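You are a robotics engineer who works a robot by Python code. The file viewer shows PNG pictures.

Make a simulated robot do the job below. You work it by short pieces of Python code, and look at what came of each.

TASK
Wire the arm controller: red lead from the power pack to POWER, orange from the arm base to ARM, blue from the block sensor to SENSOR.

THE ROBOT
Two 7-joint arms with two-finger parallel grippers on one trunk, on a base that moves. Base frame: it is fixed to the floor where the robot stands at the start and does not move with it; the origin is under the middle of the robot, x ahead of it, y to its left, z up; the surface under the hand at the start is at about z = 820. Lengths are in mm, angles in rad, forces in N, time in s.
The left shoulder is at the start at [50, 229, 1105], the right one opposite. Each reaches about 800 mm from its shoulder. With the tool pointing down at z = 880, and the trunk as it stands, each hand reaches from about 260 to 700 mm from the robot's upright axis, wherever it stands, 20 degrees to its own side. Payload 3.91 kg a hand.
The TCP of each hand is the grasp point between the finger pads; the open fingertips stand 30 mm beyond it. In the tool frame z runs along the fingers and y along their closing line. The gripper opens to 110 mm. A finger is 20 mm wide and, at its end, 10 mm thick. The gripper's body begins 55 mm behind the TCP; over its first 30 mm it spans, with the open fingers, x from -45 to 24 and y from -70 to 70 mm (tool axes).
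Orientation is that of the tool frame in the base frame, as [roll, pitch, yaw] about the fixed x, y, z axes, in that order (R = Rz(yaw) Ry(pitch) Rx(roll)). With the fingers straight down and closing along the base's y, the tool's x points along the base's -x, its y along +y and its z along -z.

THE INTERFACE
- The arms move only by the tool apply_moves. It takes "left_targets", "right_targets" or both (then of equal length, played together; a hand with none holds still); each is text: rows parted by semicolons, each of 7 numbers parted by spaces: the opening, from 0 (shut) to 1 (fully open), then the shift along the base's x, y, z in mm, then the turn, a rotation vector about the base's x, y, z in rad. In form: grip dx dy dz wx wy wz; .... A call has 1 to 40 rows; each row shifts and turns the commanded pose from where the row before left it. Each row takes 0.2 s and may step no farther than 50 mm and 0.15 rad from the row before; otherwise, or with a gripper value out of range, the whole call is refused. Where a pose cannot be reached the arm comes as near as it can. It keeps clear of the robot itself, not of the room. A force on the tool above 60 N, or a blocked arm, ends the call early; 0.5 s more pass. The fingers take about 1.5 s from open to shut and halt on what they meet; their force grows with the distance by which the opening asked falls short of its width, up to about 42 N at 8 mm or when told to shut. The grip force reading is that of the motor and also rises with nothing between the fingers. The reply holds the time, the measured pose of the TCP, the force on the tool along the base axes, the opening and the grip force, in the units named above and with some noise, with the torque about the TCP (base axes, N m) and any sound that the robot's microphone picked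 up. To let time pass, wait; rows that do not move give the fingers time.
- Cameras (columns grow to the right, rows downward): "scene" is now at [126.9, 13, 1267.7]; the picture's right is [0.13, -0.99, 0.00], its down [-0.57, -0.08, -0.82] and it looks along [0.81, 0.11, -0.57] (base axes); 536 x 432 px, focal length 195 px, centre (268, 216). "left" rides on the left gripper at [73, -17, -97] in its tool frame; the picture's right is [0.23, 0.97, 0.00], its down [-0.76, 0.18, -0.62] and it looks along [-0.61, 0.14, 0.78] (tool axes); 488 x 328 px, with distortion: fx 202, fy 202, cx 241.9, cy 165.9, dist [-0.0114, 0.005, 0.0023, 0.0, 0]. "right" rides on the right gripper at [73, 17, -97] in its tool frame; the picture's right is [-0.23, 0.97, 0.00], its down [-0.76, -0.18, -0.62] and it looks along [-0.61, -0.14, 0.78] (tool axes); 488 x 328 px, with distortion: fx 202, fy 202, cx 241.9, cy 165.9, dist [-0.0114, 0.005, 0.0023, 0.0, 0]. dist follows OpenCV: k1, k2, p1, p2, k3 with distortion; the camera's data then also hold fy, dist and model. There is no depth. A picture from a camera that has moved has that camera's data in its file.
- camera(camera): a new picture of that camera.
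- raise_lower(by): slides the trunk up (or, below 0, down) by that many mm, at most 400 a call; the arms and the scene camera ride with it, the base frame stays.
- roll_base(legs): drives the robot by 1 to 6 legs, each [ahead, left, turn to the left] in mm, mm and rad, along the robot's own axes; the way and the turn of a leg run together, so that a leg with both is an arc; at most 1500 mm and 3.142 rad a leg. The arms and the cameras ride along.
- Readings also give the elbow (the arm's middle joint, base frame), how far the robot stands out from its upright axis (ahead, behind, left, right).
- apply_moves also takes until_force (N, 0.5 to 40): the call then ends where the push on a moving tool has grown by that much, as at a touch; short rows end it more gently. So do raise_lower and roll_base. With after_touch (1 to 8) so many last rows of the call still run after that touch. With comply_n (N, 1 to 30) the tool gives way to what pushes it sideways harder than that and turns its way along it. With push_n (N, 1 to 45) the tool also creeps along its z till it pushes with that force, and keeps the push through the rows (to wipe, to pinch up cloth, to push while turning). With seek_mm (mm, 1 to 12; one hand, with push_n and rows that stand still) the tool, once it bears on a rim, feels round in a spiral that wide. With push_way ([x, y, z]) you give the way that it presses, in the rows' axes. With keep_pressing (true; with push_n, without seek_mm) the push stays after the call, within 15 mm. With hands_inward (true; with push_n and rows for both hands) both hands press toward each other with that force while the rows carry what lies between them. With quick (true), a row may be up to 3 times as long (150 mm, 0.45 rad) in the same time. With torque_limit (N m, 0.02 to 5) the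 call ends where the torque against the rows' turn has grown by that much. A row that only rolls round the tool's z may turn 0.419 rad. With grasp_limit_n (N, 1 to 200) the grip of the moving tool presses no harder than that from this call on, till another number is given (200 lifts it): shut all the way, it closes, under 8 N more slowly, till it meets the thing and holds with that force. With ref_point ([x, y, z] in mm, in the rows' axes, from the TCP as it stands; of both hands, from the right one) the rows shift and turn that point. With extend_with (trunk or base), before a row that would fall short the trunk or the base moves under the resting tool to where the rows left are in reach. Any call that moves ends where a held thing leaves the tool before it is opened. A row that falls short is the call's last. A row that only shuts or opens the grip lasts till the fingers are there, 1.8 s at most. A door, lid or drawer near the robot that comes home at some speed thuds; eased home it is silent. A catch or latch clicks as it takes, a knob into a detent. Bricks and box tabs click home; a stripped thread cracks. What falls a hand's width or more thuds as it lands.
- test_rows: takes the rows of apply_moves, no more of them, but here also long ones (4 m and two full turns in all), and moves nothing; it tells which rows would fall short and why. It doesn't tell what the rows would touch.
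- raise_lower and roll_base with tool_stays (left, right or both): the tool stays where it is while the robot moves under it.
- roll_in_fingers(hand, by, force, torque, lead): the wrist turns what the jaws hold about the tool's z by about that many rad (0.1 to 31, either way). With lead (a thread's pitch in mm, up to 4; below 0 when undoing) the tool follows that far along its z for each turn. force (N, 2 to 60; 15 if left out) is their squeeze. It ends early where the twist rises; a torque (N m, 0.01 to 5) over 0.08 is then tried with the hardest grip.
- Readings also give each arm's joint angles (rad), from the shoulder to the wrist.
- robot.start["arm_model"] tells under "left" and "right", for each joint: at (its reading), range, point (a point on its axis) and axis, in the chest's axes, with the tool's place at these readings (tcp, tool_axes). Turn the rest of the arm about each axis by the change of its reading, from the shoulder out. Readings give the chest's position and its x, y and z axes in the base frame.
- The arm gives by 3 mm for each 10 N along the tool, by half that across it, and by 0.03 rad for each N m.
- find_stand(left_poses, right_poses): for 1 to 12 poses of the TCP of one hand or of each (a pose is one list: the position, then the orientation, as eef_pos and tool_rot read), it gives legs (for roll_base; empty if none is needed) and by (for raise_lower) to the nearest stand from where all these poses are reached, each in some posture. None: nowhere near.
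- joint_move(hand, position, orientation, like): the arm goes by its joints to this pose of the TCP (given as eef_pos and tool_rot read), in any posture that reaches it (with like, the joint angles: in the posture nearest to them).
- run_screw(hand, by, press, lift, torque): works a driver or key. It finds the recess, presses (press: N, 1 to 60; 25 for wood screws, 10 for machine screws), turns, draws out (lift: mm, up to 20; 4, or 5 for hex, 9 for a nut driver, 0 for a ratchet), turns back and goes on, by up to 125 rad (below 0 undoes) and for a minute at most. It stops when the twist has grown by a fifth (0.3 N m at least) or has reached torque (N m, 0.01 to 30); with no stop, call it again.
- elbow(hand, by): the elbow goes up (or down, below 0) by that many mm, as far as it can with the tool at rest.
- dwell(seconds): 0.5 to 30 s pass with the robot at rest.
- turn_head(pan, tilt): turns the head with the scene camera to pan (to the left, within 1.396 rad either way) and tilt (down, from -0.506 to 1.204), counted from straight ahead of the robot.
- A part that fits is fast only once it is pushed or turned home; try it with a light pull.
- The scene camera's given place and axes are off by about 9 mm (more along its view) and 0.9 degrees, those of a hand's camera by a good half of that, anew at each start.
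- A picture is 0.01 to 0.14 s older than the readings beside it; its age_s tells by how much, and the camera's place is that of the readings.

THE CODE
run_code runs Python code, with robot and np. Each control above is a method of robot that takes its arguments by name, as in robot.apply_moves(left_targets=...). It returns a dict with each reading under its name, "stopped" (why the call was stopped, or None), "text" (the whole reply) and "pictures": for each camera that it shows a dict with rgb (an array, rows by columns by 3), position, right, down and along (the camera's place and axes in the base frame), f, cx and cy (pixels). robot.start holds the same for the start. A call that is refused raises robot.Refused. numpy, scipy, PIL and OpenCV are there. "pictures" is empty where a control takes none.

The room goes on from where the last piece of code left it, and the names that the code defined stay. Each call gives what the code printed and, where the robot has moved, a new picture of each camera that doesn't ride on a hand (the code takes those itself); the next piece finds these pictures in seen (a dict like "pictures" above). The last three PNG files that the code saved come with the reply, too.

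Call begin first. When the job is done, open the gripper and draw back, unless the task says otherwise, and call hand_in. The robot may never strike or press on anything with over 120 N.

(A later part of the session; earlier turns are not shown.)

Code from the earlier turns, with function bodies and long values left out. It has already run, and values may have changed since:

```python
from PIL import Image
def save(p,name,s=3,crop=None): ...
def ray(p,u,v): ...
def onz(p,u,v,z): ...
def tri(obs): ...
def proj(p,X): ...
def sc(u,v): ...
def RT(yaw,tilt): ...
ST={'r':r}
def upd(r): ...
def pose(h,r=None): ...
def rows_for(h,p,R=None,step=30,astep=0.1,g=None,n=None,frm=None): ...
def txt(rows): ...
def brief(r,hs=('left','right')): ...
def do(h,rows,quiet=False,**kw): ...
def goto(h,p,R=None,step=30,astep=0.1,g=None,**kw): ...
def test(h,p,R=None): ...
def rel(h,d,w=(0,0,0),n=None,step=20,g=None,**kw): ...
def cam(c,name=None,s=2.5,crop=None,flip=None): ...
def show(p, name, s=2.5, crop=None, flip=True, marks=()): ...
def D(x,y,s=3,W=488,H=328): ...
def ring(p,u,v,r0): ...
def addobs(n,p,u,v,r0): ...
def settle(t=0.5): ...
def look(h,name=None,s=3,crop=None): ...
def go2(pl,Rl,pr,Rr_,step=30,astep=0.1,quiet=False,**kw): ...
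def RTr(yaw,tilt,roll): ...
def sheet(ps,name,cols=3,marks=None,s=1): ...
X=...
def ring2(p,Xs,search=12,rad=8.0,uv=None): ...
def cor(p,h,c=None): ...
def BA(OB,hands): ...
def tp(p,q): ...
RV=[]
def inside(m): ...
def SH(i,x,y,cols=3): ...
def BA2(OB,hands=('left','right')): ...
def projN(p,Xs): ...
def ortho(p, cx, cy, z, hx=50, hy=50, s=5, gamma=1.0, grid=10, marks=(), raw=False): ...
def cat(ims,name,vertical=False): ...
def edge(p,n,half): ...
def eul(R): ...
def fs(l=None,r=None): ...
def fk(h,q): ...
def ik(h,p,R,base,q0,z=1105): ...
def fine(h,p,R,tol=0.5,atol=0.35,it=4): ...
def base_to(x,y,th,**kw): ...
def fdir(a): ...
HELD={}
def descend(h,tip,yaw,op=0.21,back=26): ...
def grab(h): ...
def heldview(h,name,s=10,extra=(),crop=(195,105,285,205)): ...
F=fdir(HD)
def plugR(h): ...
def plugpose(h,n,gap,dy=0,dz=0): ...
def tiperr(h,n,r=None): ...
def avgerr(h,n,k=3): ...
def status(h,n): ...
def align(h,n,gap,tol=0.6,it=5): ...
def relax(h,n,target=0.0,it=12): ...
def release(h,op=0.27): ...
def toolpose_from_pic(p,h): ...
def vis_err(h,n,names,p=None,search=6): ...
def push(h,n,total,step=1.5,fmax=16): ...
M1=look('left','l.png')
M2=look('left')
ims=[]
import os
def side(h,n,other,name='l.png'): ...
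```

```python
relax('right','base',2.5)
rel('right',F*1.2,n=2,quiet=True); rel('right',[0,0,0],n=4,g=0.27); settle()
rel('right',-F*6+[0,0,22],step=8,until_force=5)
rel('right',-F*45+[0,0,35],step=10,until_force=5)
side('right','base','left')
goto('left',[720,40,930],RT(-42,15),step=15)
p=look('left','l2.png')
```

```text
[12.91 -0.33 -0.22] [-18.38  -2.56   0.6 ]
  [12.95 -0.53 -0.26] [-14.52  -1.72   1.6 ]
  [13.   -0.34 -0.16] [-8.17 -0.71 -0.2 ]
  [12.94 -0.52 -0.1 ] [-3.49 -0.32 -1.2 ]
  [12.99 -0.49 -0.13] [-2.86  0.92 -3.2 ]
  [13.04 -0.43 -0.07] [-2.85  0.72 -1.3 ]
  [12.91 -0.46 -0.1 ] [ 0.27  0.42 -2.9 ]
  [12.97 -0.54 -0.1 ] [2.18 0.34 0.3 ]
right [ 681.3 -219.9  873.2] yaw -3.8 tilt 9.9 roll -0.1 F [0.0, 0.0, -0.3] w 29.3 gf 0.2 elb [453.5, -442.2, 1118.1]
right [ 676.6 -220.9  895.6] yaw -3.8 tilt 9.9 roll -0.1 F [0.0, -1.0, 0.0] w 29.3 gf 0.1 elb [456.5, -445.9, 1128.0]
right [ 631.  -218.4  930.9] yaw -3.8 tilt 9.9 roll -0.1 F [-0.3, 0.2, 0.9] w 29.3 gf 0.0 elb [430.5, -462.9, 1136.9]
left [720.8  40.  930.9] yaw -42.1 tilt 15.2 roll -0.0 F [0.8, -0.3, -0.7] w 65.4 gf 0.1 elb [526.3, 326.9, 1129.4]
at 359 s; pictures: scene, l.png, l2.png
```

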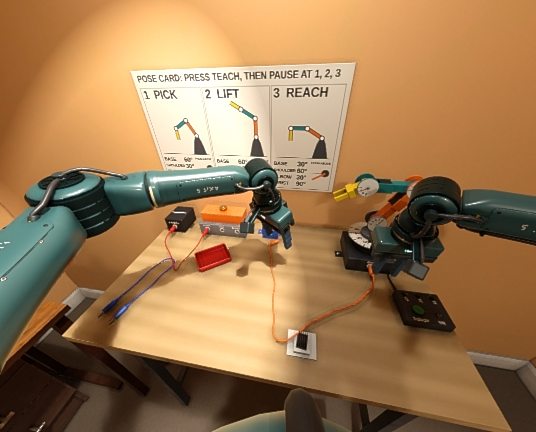

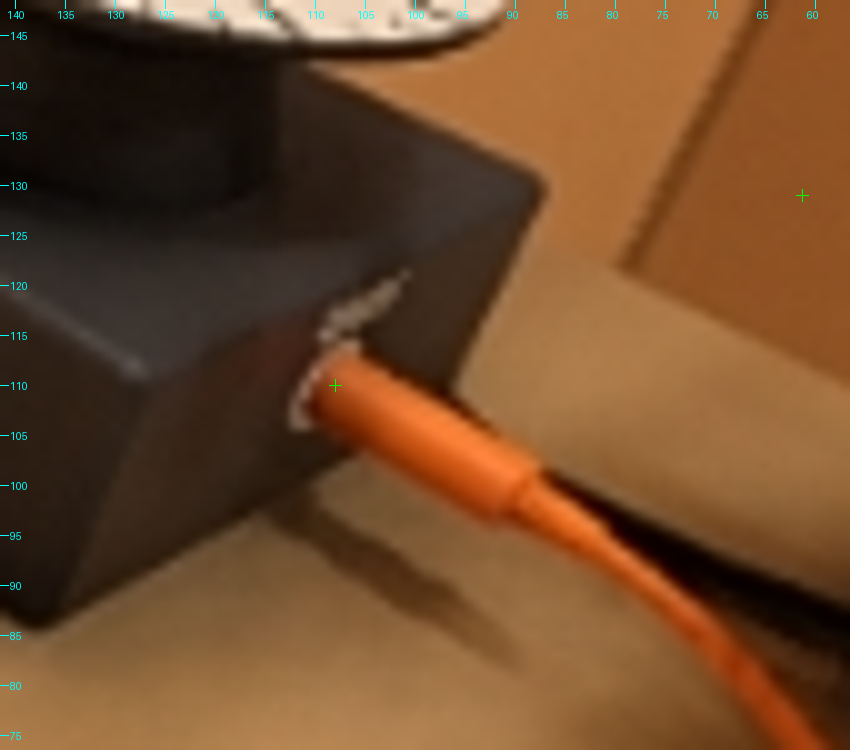

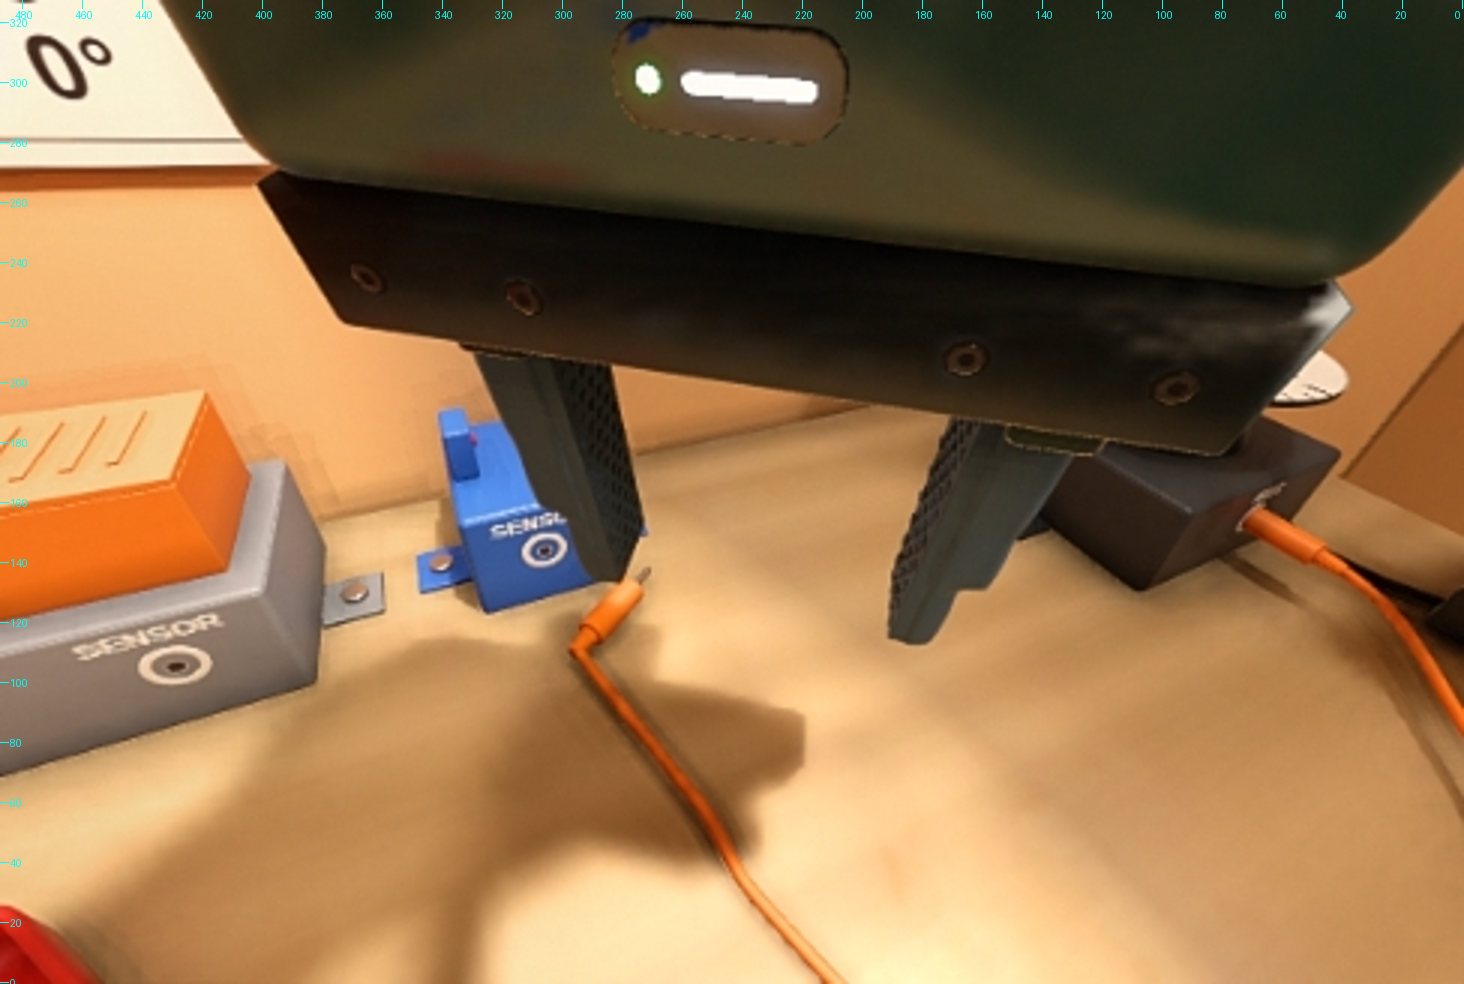

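```python
M3=p
cat([ortho(cor(M3,'left'),790,45,825.7,50,50,6)],'o0.png')
goto('left',[600,330,1000],RT(0,10))
goto('right',[620,-120,960],RT(-20,10),g=0.6)
goto('right',[760,10,950],RT(-50,10),step=20)
goto('right',[775,35,925],RT(-60,10),step=10)
p=look('right','r.png'); M4=p
cat([ortho(cor(M3,'left'),790,45,825.7,50,50,6),ortho(cor(p,'right'),790,45,825.7,50,50,6)],'o.png')
os.remove('o0.png')
```

```text
left [ 601.2  327.1 1000.1] yaw 0.0 tilt 9.8 roll 0.2 F [-0.8, -0.6, 0.6] w 65.4 gf 0.0 elb [340.9, 519.3, 1140.1]
right [ 621.1 -118.4  960.9] yaw -20.1 tilt 10.1 roll -0.1 F [0.3, 0.1, -1.5] w 65.3 gf 0.0 elb [490.6, -387.7, 1164.2]
right [758.5   9.6 949.9] yaw -49.8 tilt 9.7 roll -0.1 F [0.2, 0.9, 0.0] w 65.3 gf 0.1 elb [537.9, -188.0, 1140.0]
right [775.1  33.8 924.2] yaw -59.9 tilt 10.1 roll 0.3 F [0.8, 0.7, 0.4] w 65.3 gf 0.1 elb [527.8, -129.7, 1119.8]
at 367 s; pictures: scene, r.png, o.png
```

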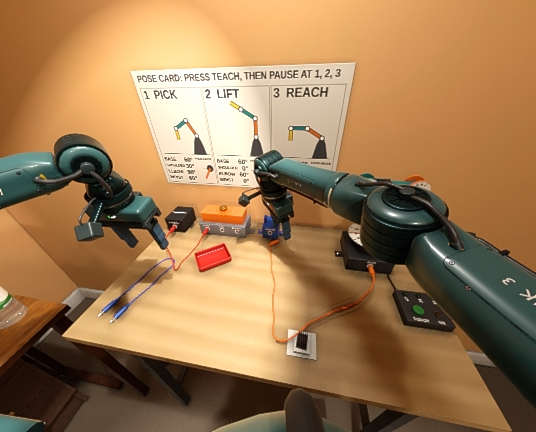

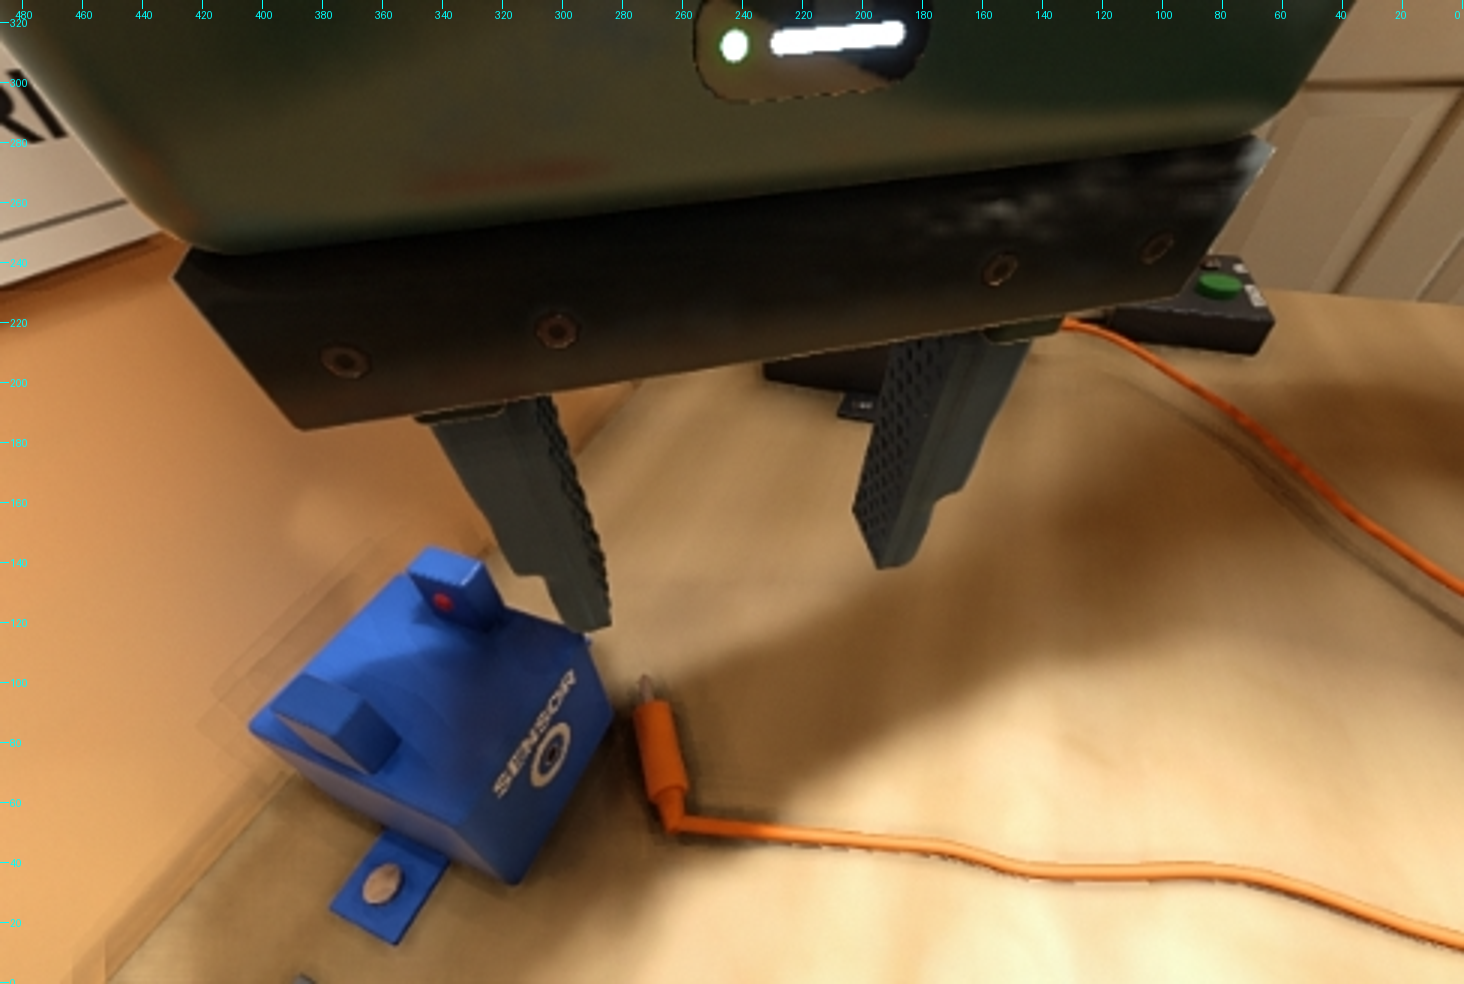

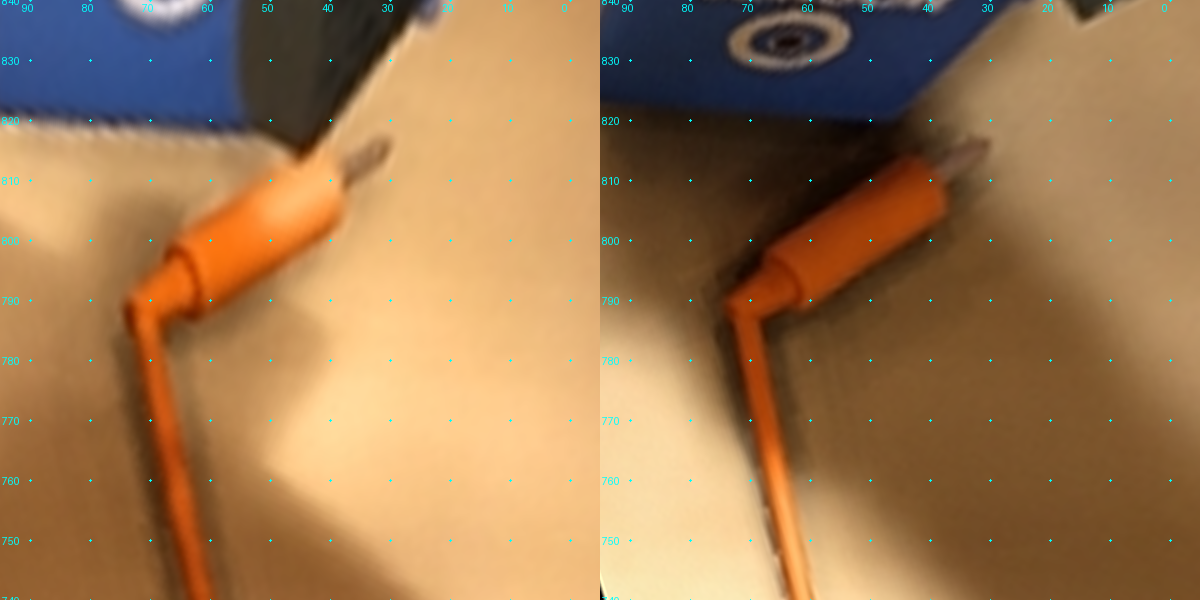

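```python
goto('right',[700,-40,980],RT(-30,10),step=20)
goto('right',[540,-200,1000],RT(0,10))
goto('left',[700,120,960],RT(10,5),g=0.3)
goto('left',[745,63,880],RT(10,0),step=15)
p=look('left','l.png')
cat([ortho(cor(p,'left'),765,60,822,55,50,7)],'o.png')
```

```text
right [698.4 -41.8 979.6] yaw -30.2 tilt 10.0 roll -0.1 F [-0.2, -0.2, 0.3] w 65.3 gf 0.1 elb [529.1, -289.4, 1171.0]
right [ 541.1 -200.1  998.6] yaw -0.0 tilt 10.2 roll 0.0 F [-1.1, -0.1, 0.1] w 65.3 gf 0.0 elb [405.0, -477.7, 1162.4]
left [698.4 121.  960. ] yaw 10.1 tilt 5.0 roll -0.4 F [-0.3, 0.4, -0.6] w 32.6 gf 0.2 elb [507.7, 363.0, 1155.8]
left [745.2  61.8 880. ] yaw 10.1 tilt 0.0 roll 0.3 F [-0.5, -0.3, 0.2] w 32.6 gf 0.1 elb [536.6, 272.7, 1110.4]
at 375 s; pictures: scene, l.png, o.png
```

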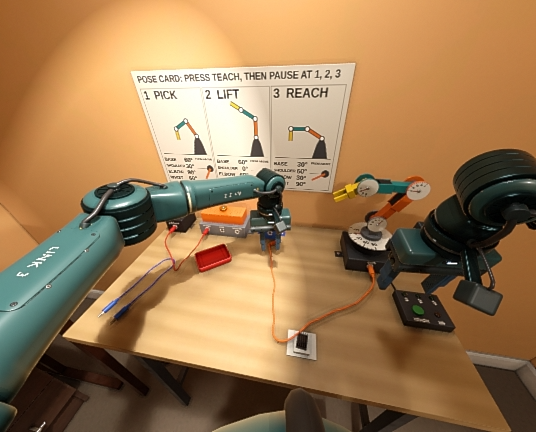

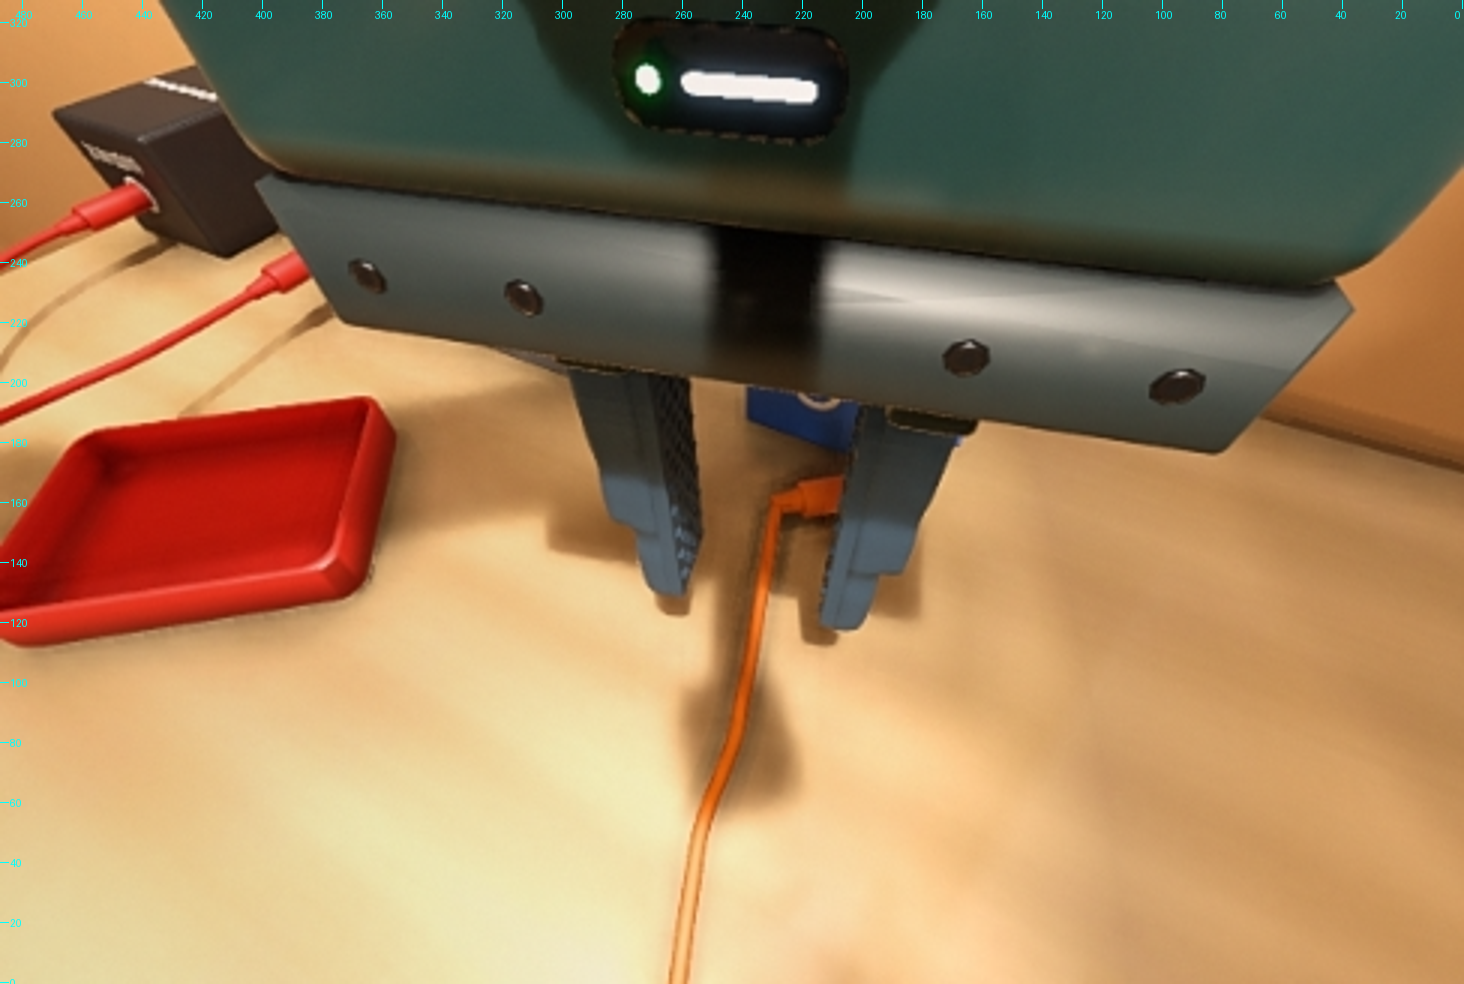

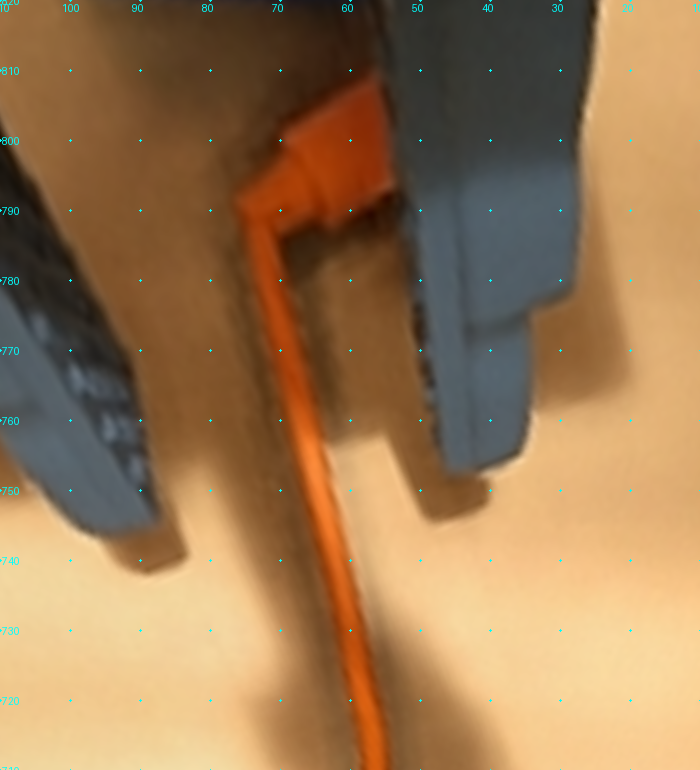

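```python
goto('left',[752,64.5,856],RT(11,0),step=8,g=0.18,until_force=4)
rel('left',[0,0,-10],n=10,until_force=2.5)
rel('left',[0,0,0],n=5,g=0.012); settle(); brief(ST['r'],('left',))
rel('left',[0,0,6],n=2)
p=look('left','l0.png',6,(170,70,310,200))
rel('left',[-75,25,0],step=5,until_force=5)
p=look('left','l.png')
```

```text
left [751.1  66.  855.9] yaw 10.6 tilt 0.0 roll 0.3 F [-1.2, 0.6, -0.8] w 19.5 gf 0.0 elb [536.8, 270.2, 1095.5]
left [751.   64.8 850.1] yaw 10.7 tilt -0.0 roll 0.3 F [-0.4, 0.0, 1.1] w 19.5 gf 0.0 elb [536.7, 268.3, 1093.1]
STOPPED stopped in row 8 (left hand): the force on the tool changed by as much as was asked; the commanded pose now lies on the row's line, as far along as the tool got
left [751.2  65.  850.2] yaw 10.7 tilt -0.0 roll 0.3 F [1.0, -0.2, -0.3] w 2.5 gf 42.0 elb [535.1, 269.1, 1093.4]
left [751.1  64.9 850.2] yaw 10.7 tilt -0.0 roll 0.3 F [0.4, 0.1, 0.4] w 2.5 gf 41.9 elb [535.1, 269.1, 1093.4]
left [750.9  67.  855.1] yaw 10.7 tilt -0.0 roll 0.3 F [-0.2, -0.3, -0.8] w 2.5 gf 42.0 elb [538.1, 271.8, 1094.4]
left [674.4  92.4 856.3] yaw 10.7 tilt 0.1 roll 0.3 F [-0.3, 0.3, -0.7] w 2.5 gf 41.9 elb [523.0, 344.6, 1105.3]
at 386 s; pictures: scene, l0.png, l.png
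```

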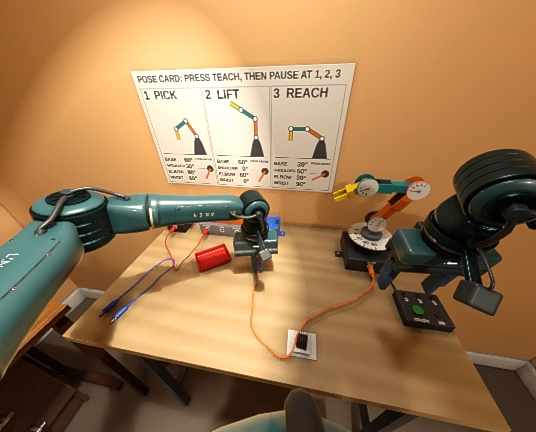

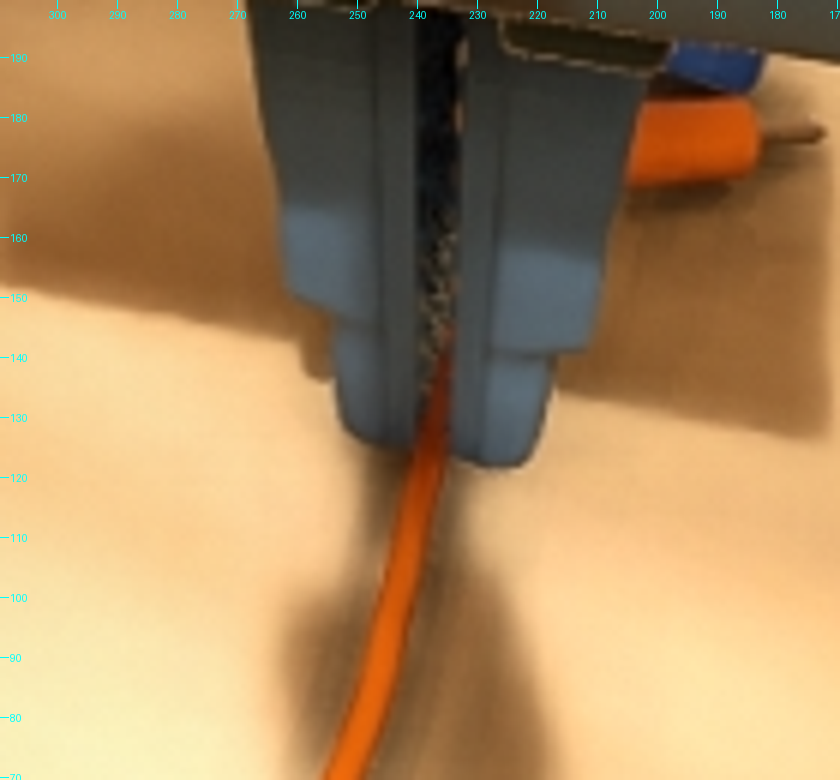

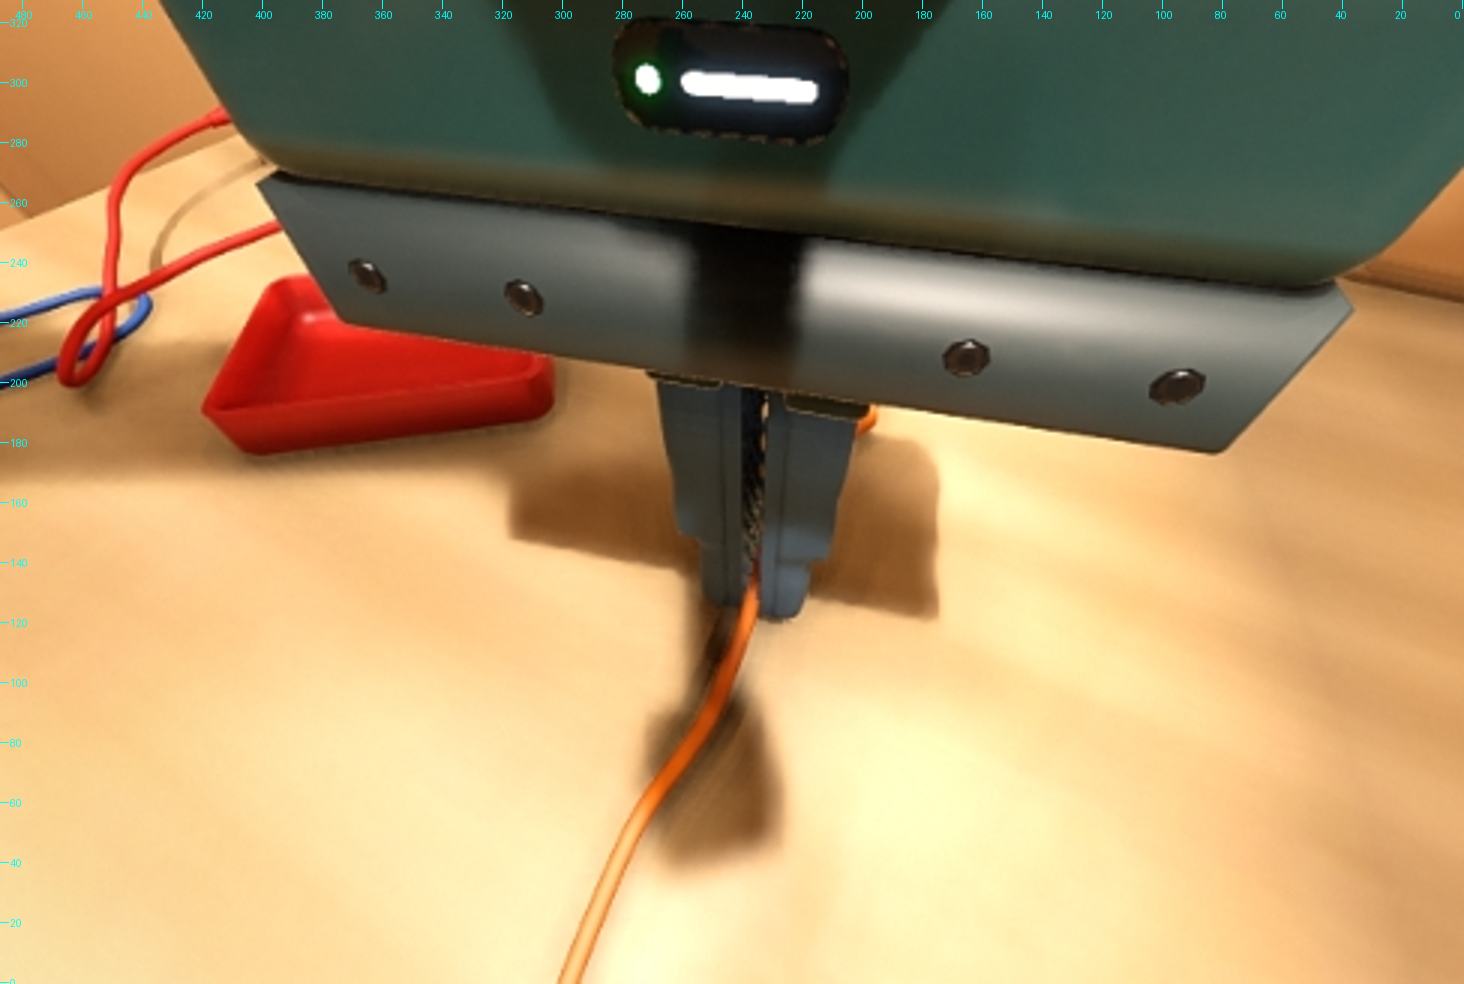

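```python
rel('left',[0,0,-4],n=2)
rel('left',[0,0,0],n=3,g=0.2)
rel('left',[0,0,35],step=10)
goto('left',[735,85,895],RT(-10,10),g=0.6,step=15)
settle(1.0)
p=look('left','l.png')
cat([ortho(cor(p,'left'),735,85,825.7,50,50,8)],'o.png')
```

```text
left [675.8  92.2 853.9] yaw 10.6 tilt 0.0 roll 0.3 F [-0.3, 0.1, -0.6] w 2.5 gf 41.8 elb [520.0, 343.5, 1101.8]
left [675.8  92.2 853.8] yaw 10.6 tilt 0.0 roll 0.3 F [-0.2, -0.5, 0.5] w 22.5 gf 0.1 elb [520.0, 343.5, 1101.8]
left [675.2  90.2 886.8] yaw 10.6 tilt 0.0 roll 0.3 F [0.4, -0.3, 0.0] w 22.5 gf 0.0 elb [520.0, 344.3, 1118.8]
left [735.8  84.9 896.7] yaw -9.7 tilt 9.9 roll -0.1 F [0.3, 0.4, 0.1] w 66.2 gf 0.0 elb [524.1, 328.7, 1118.7]
at 392 s; pictures: scene, l.png, o.png
```

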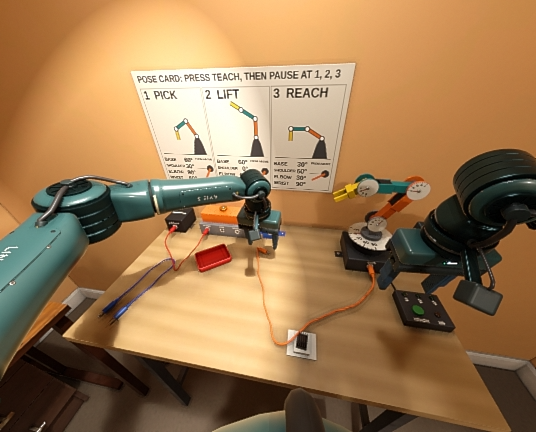

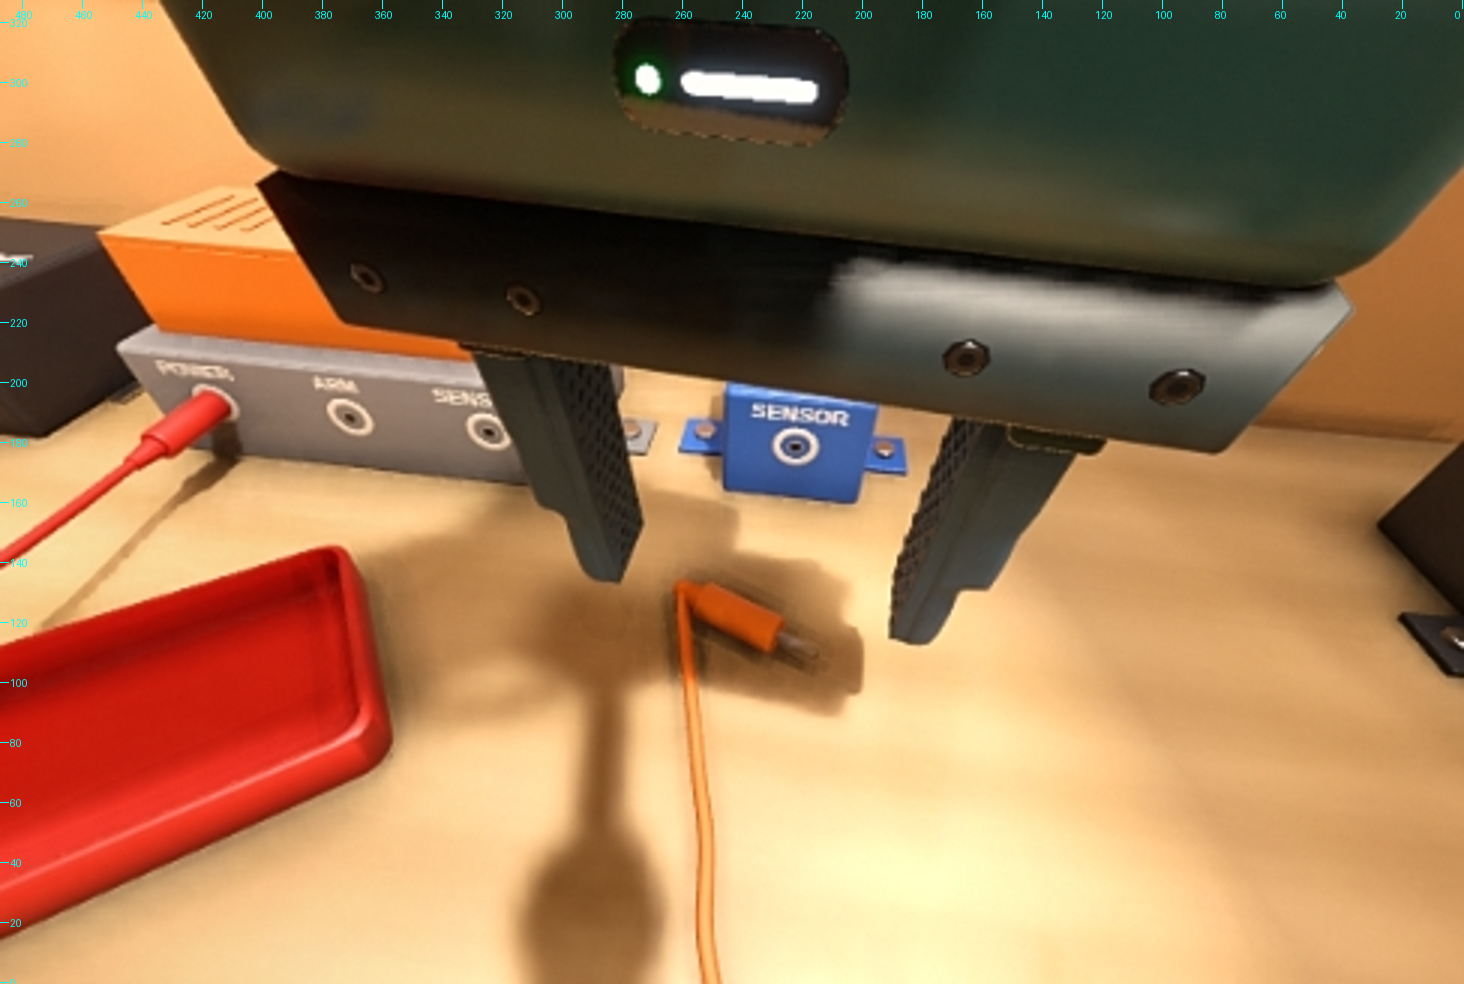

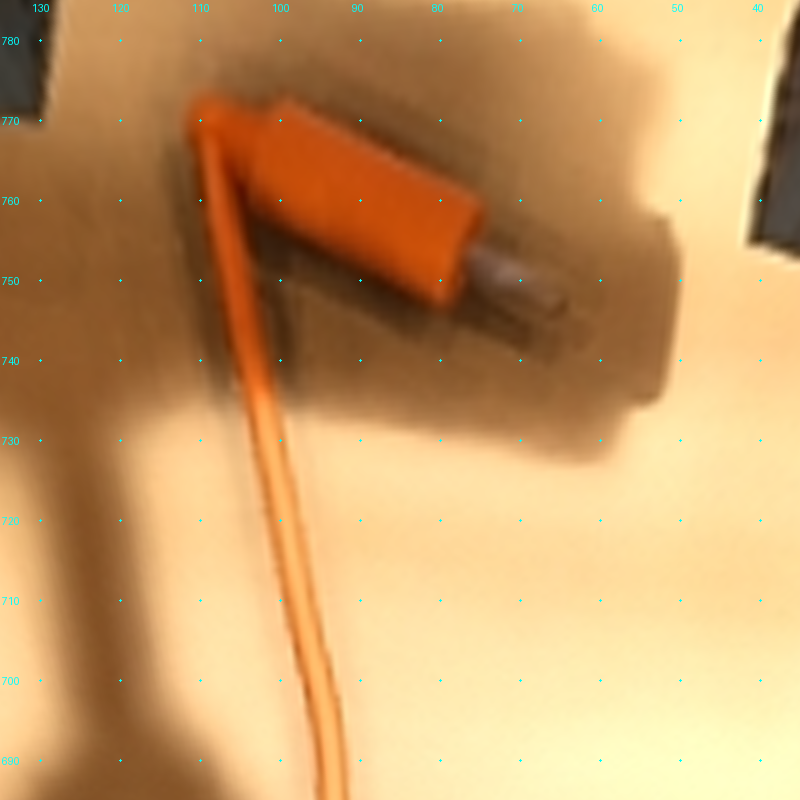

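```python
cat([ortho(cor(M4,'right'),850,72,892,40,40,5),ortho(cor(RV[2],'right'),850,72,892,40,40,5),ortho(cor(M1,'left'),850,72,892,40,40,5)],'o.png')
goto('left',[680,150,980],RT(0,10))
goto('left',[560,300,1000],RT(0,10))
base_to(205,150,0)
base_to(205,150,0.2)
test('right',[750,80,930],RT(-90,10))
```

```text
left [680.6 149.4 979.9] yaw -0.0 tilt 10.0 roll -0.2 F [-0.4, -0.5, -0.3] w 66.2 gf 0.2 elb [483.8, 402.5, 1163.6]
left [560.4 302.6 996.8] yaw -0.1 tilt 10.1 roll 0.1 F [0.2, 0.6, 0.8] w 66.2 gf 0.0 elb [331.4, 521.6, 1137.0]
base [199.5, 154.3, 0.007] [415.0, 295.0, 584.0, 542.0]
left [581.1 452.  997.8] yaw 0.2 tilt 10.1 roll 0.1 F [-0.5, 0.0, 0.3] w 66.2 gf 0.0 elb [351.7, 673.7, 1139.8]
right [561.8 -49.  998.9] yaw -0.1 tilt 10.1 roll 0.1 F [0.0, 0.4, 1.4] w 65.3 gf 0.0 elb [425.0, -329.0, 1165.6]
base [204.9, 146.4, 0.197] [415.0, 295.0, 584.0, 542.0]
left [522.1 515.4 997.3] yaw 11.2 tilt 10.2 roll 0.3 F [-0.1, -0.5, -0.9] w 66.2 gf 0.1 elb [252.4, 686.7, 1136.7]
right [599.9  18.8 998.8] yaw 10.8 tilt 10.1 roll 0.0 F [0.8, -0.6, 0.8] w 65.3 gf 0.1 elb [519.8, -284.5, 1165.3]
every row is in reach
at 399 s; pictures: scene, o.png
```

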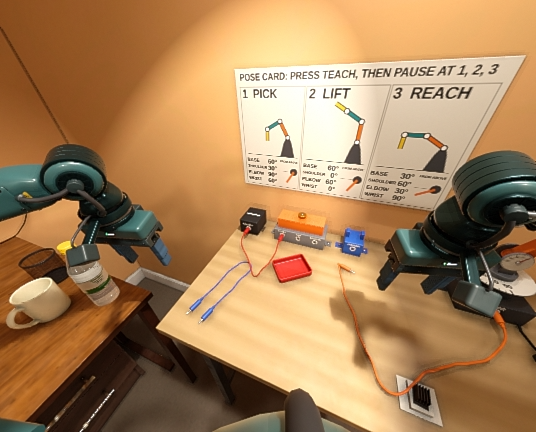

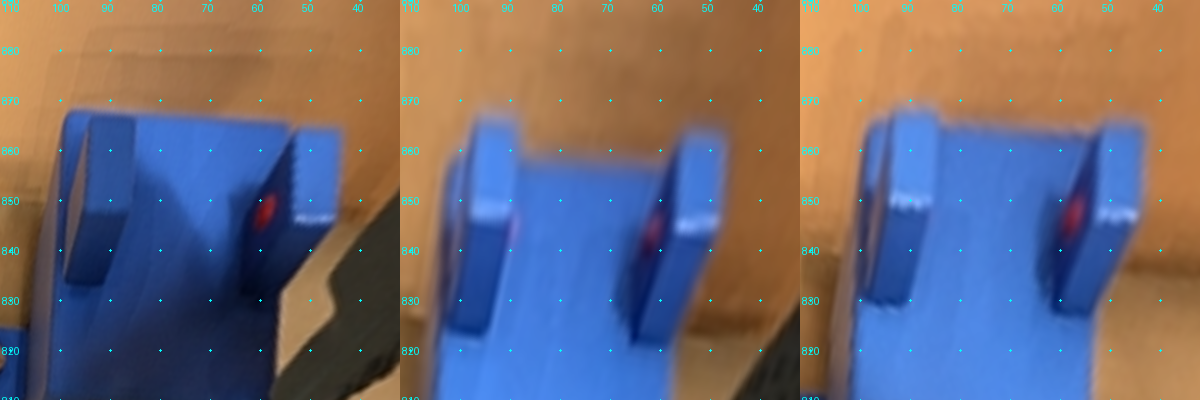

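```python
goto('right',[700,60,980],RT(-60,10))
goto('right',[755,85,935],RT(-90,10),step=20,g=0.5)
goto('right',[762,92,900],RT(-90,10),step=10)
p=look('right','r.png')
cat([ortho(cor(p,'right'),760,85,825.7,50,50,8)],'o.png'); print(ST['r']['right_joint angles'])
```

```text
right [698.9  59.3 981.5] yaw -60.2 tilt 9.8 roll -0.5 F [0.4, 1.4, 0.5] w 65.3 gf 0.1 elb [580.3, -192.8, 1171.2]
right [755.3  86.1 933.9] yaw -89.5 tilt 10.1 roll 0.5 F [-0.2, 0.4, 0.0] w 54.3 gf 0.0 elb [603.3, -136.2, 1148.8]
right [759.8  91.4 901.1] yaw -90.0 tilt 10.1 roll 0.3 F [0.1, 1.2, 0.1] w 54.3 gf 0.0 elb [605.0, -126.0, 1136.2]
[1.669, 0.456, -1.798, 1.37, -1.532, 1.566, -0.469]
at 406 s; pictures: scene, r.png, o.png
```

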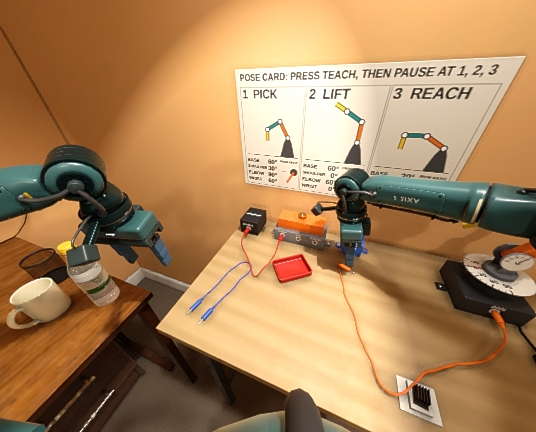

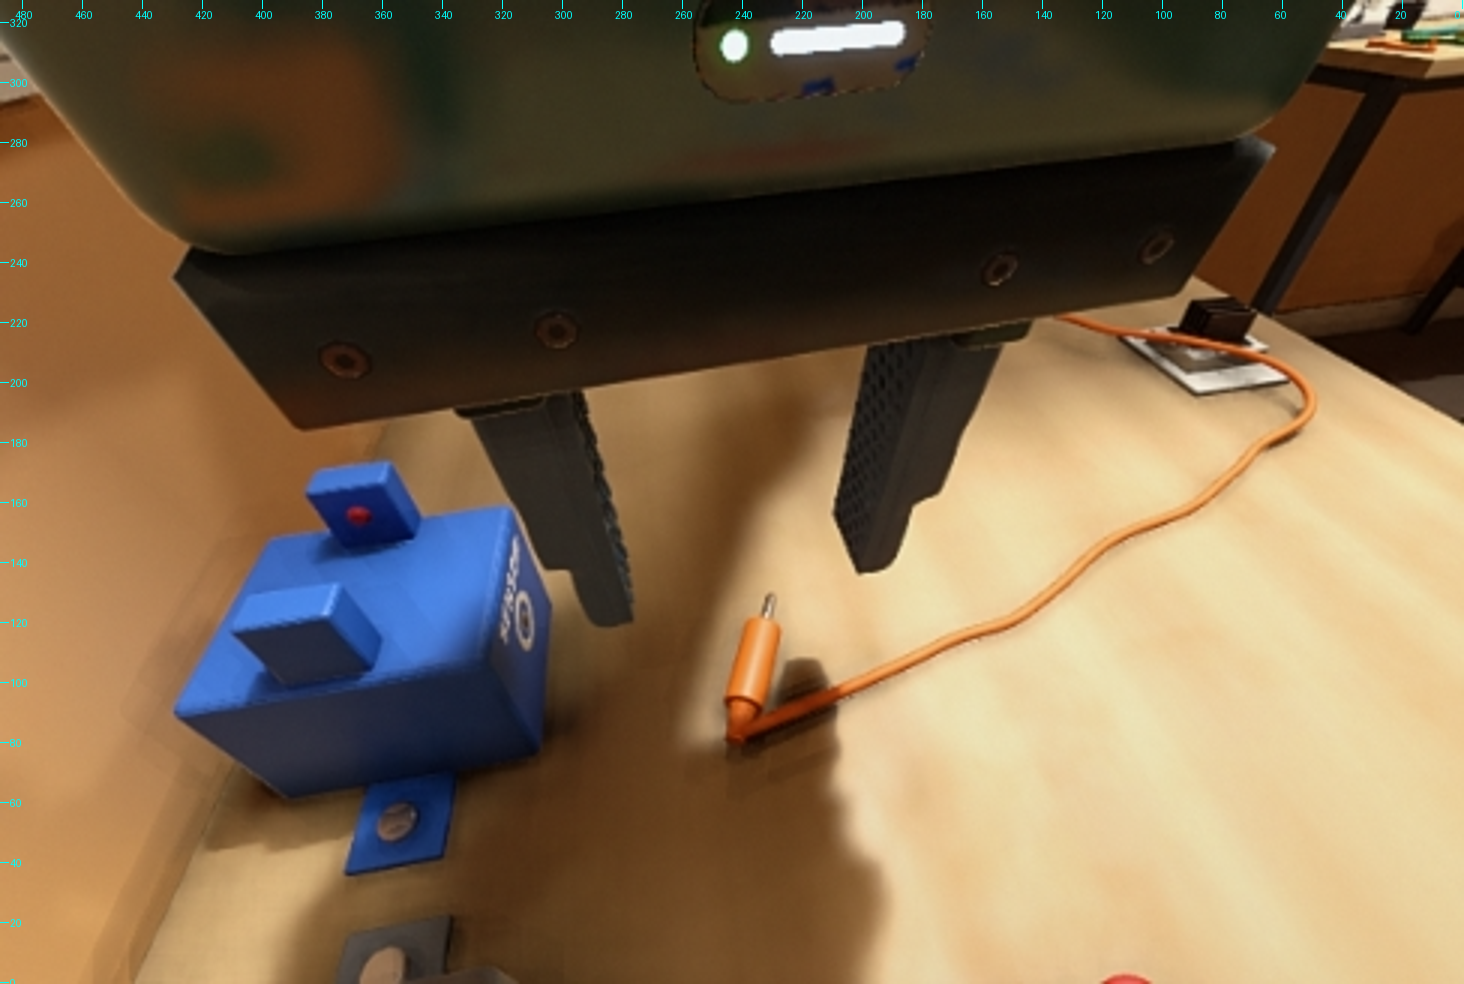

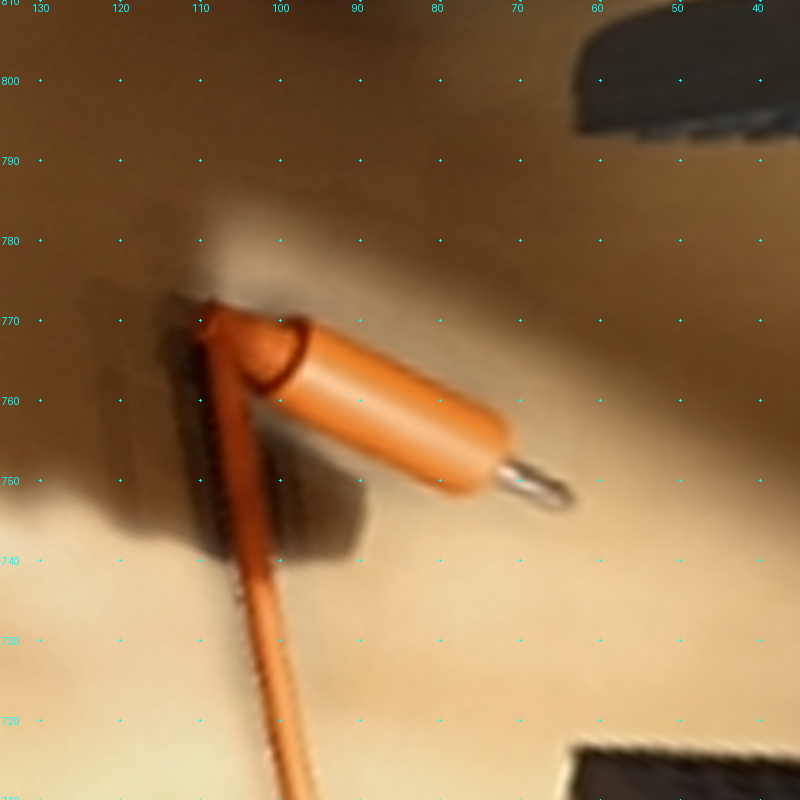

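```python
descend('right',(768.0,60.3),-92,op=0.46)
p=look('right','r0.png',6,(170,70,320,200))
if abs(pose('right')[0][2]-851.3)<1.0:
    do('right',[[g,0,0,0,0,0,0] for g in np.linspace(0.43,0.16,10)])
    p=look('right','r.png',6,(170,70,320,200))
```

```text
right [768.5  91.7 873. ] yaw -92.1 tilt 9.7 roll -0.2 F [0.2, 0.6, 0.1] w 50.6 gf 0.2 elb [607.5, -120.9, 1117.2]
right [769.7  91.4 868. ] yaw -92.1 tilt 9.8 roll -0.1 F [-0.5, -0.1, 0.2] w 50.6 gf 0.1 elb [607.3, -123.1, 1114.3]
right [769.4  89.9 855.3] yaw -92.1 tilt 9.8 roll -0.1 F [0.7, -0.4, 0.8] w 50.6 gf 0.1 elb [605.4, -119.4, 1108.4]
right [768.5  88.6 853.9] yaw -92.0 tilt 10.1 roll 0.0 F [-0.7, -0.2, -0.7] w 50.6 gf 0.0 elb [610.3, -123.8, 1108.5]
right [768.   89.7 850.6] yaw -91.9 tilt 10.1 roll 0.0 F [0.7, -1.1, -0.5] w 50.6 gf 0.0 elb [608.5, -122.4, 1107.5]
STOPPED stopped in row 5 (right hand): the force on the tool changed by as much as was asked; the commanded pose now lies on the row's line, as far along as the tool got
right [769.3  89.7 851.8] yaw -91.9 tilt 10.1 roll 0.0 F [0.3, -0.1, 0.0] w 50.6 gf 0.1 elb [609.6, -121.7, 1105.0]
want [769.06  90.8  851.31]
right [769.   89.3 852.1] yaw -92.0 tilt 10.1 roll 0.0 F [0.1, -0.2, 0.5] w 17.9 gf 0.0 elb [610.2, -122.0, 1106.1]
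at 423 s; pictures: scene, r0.png, r.png
```

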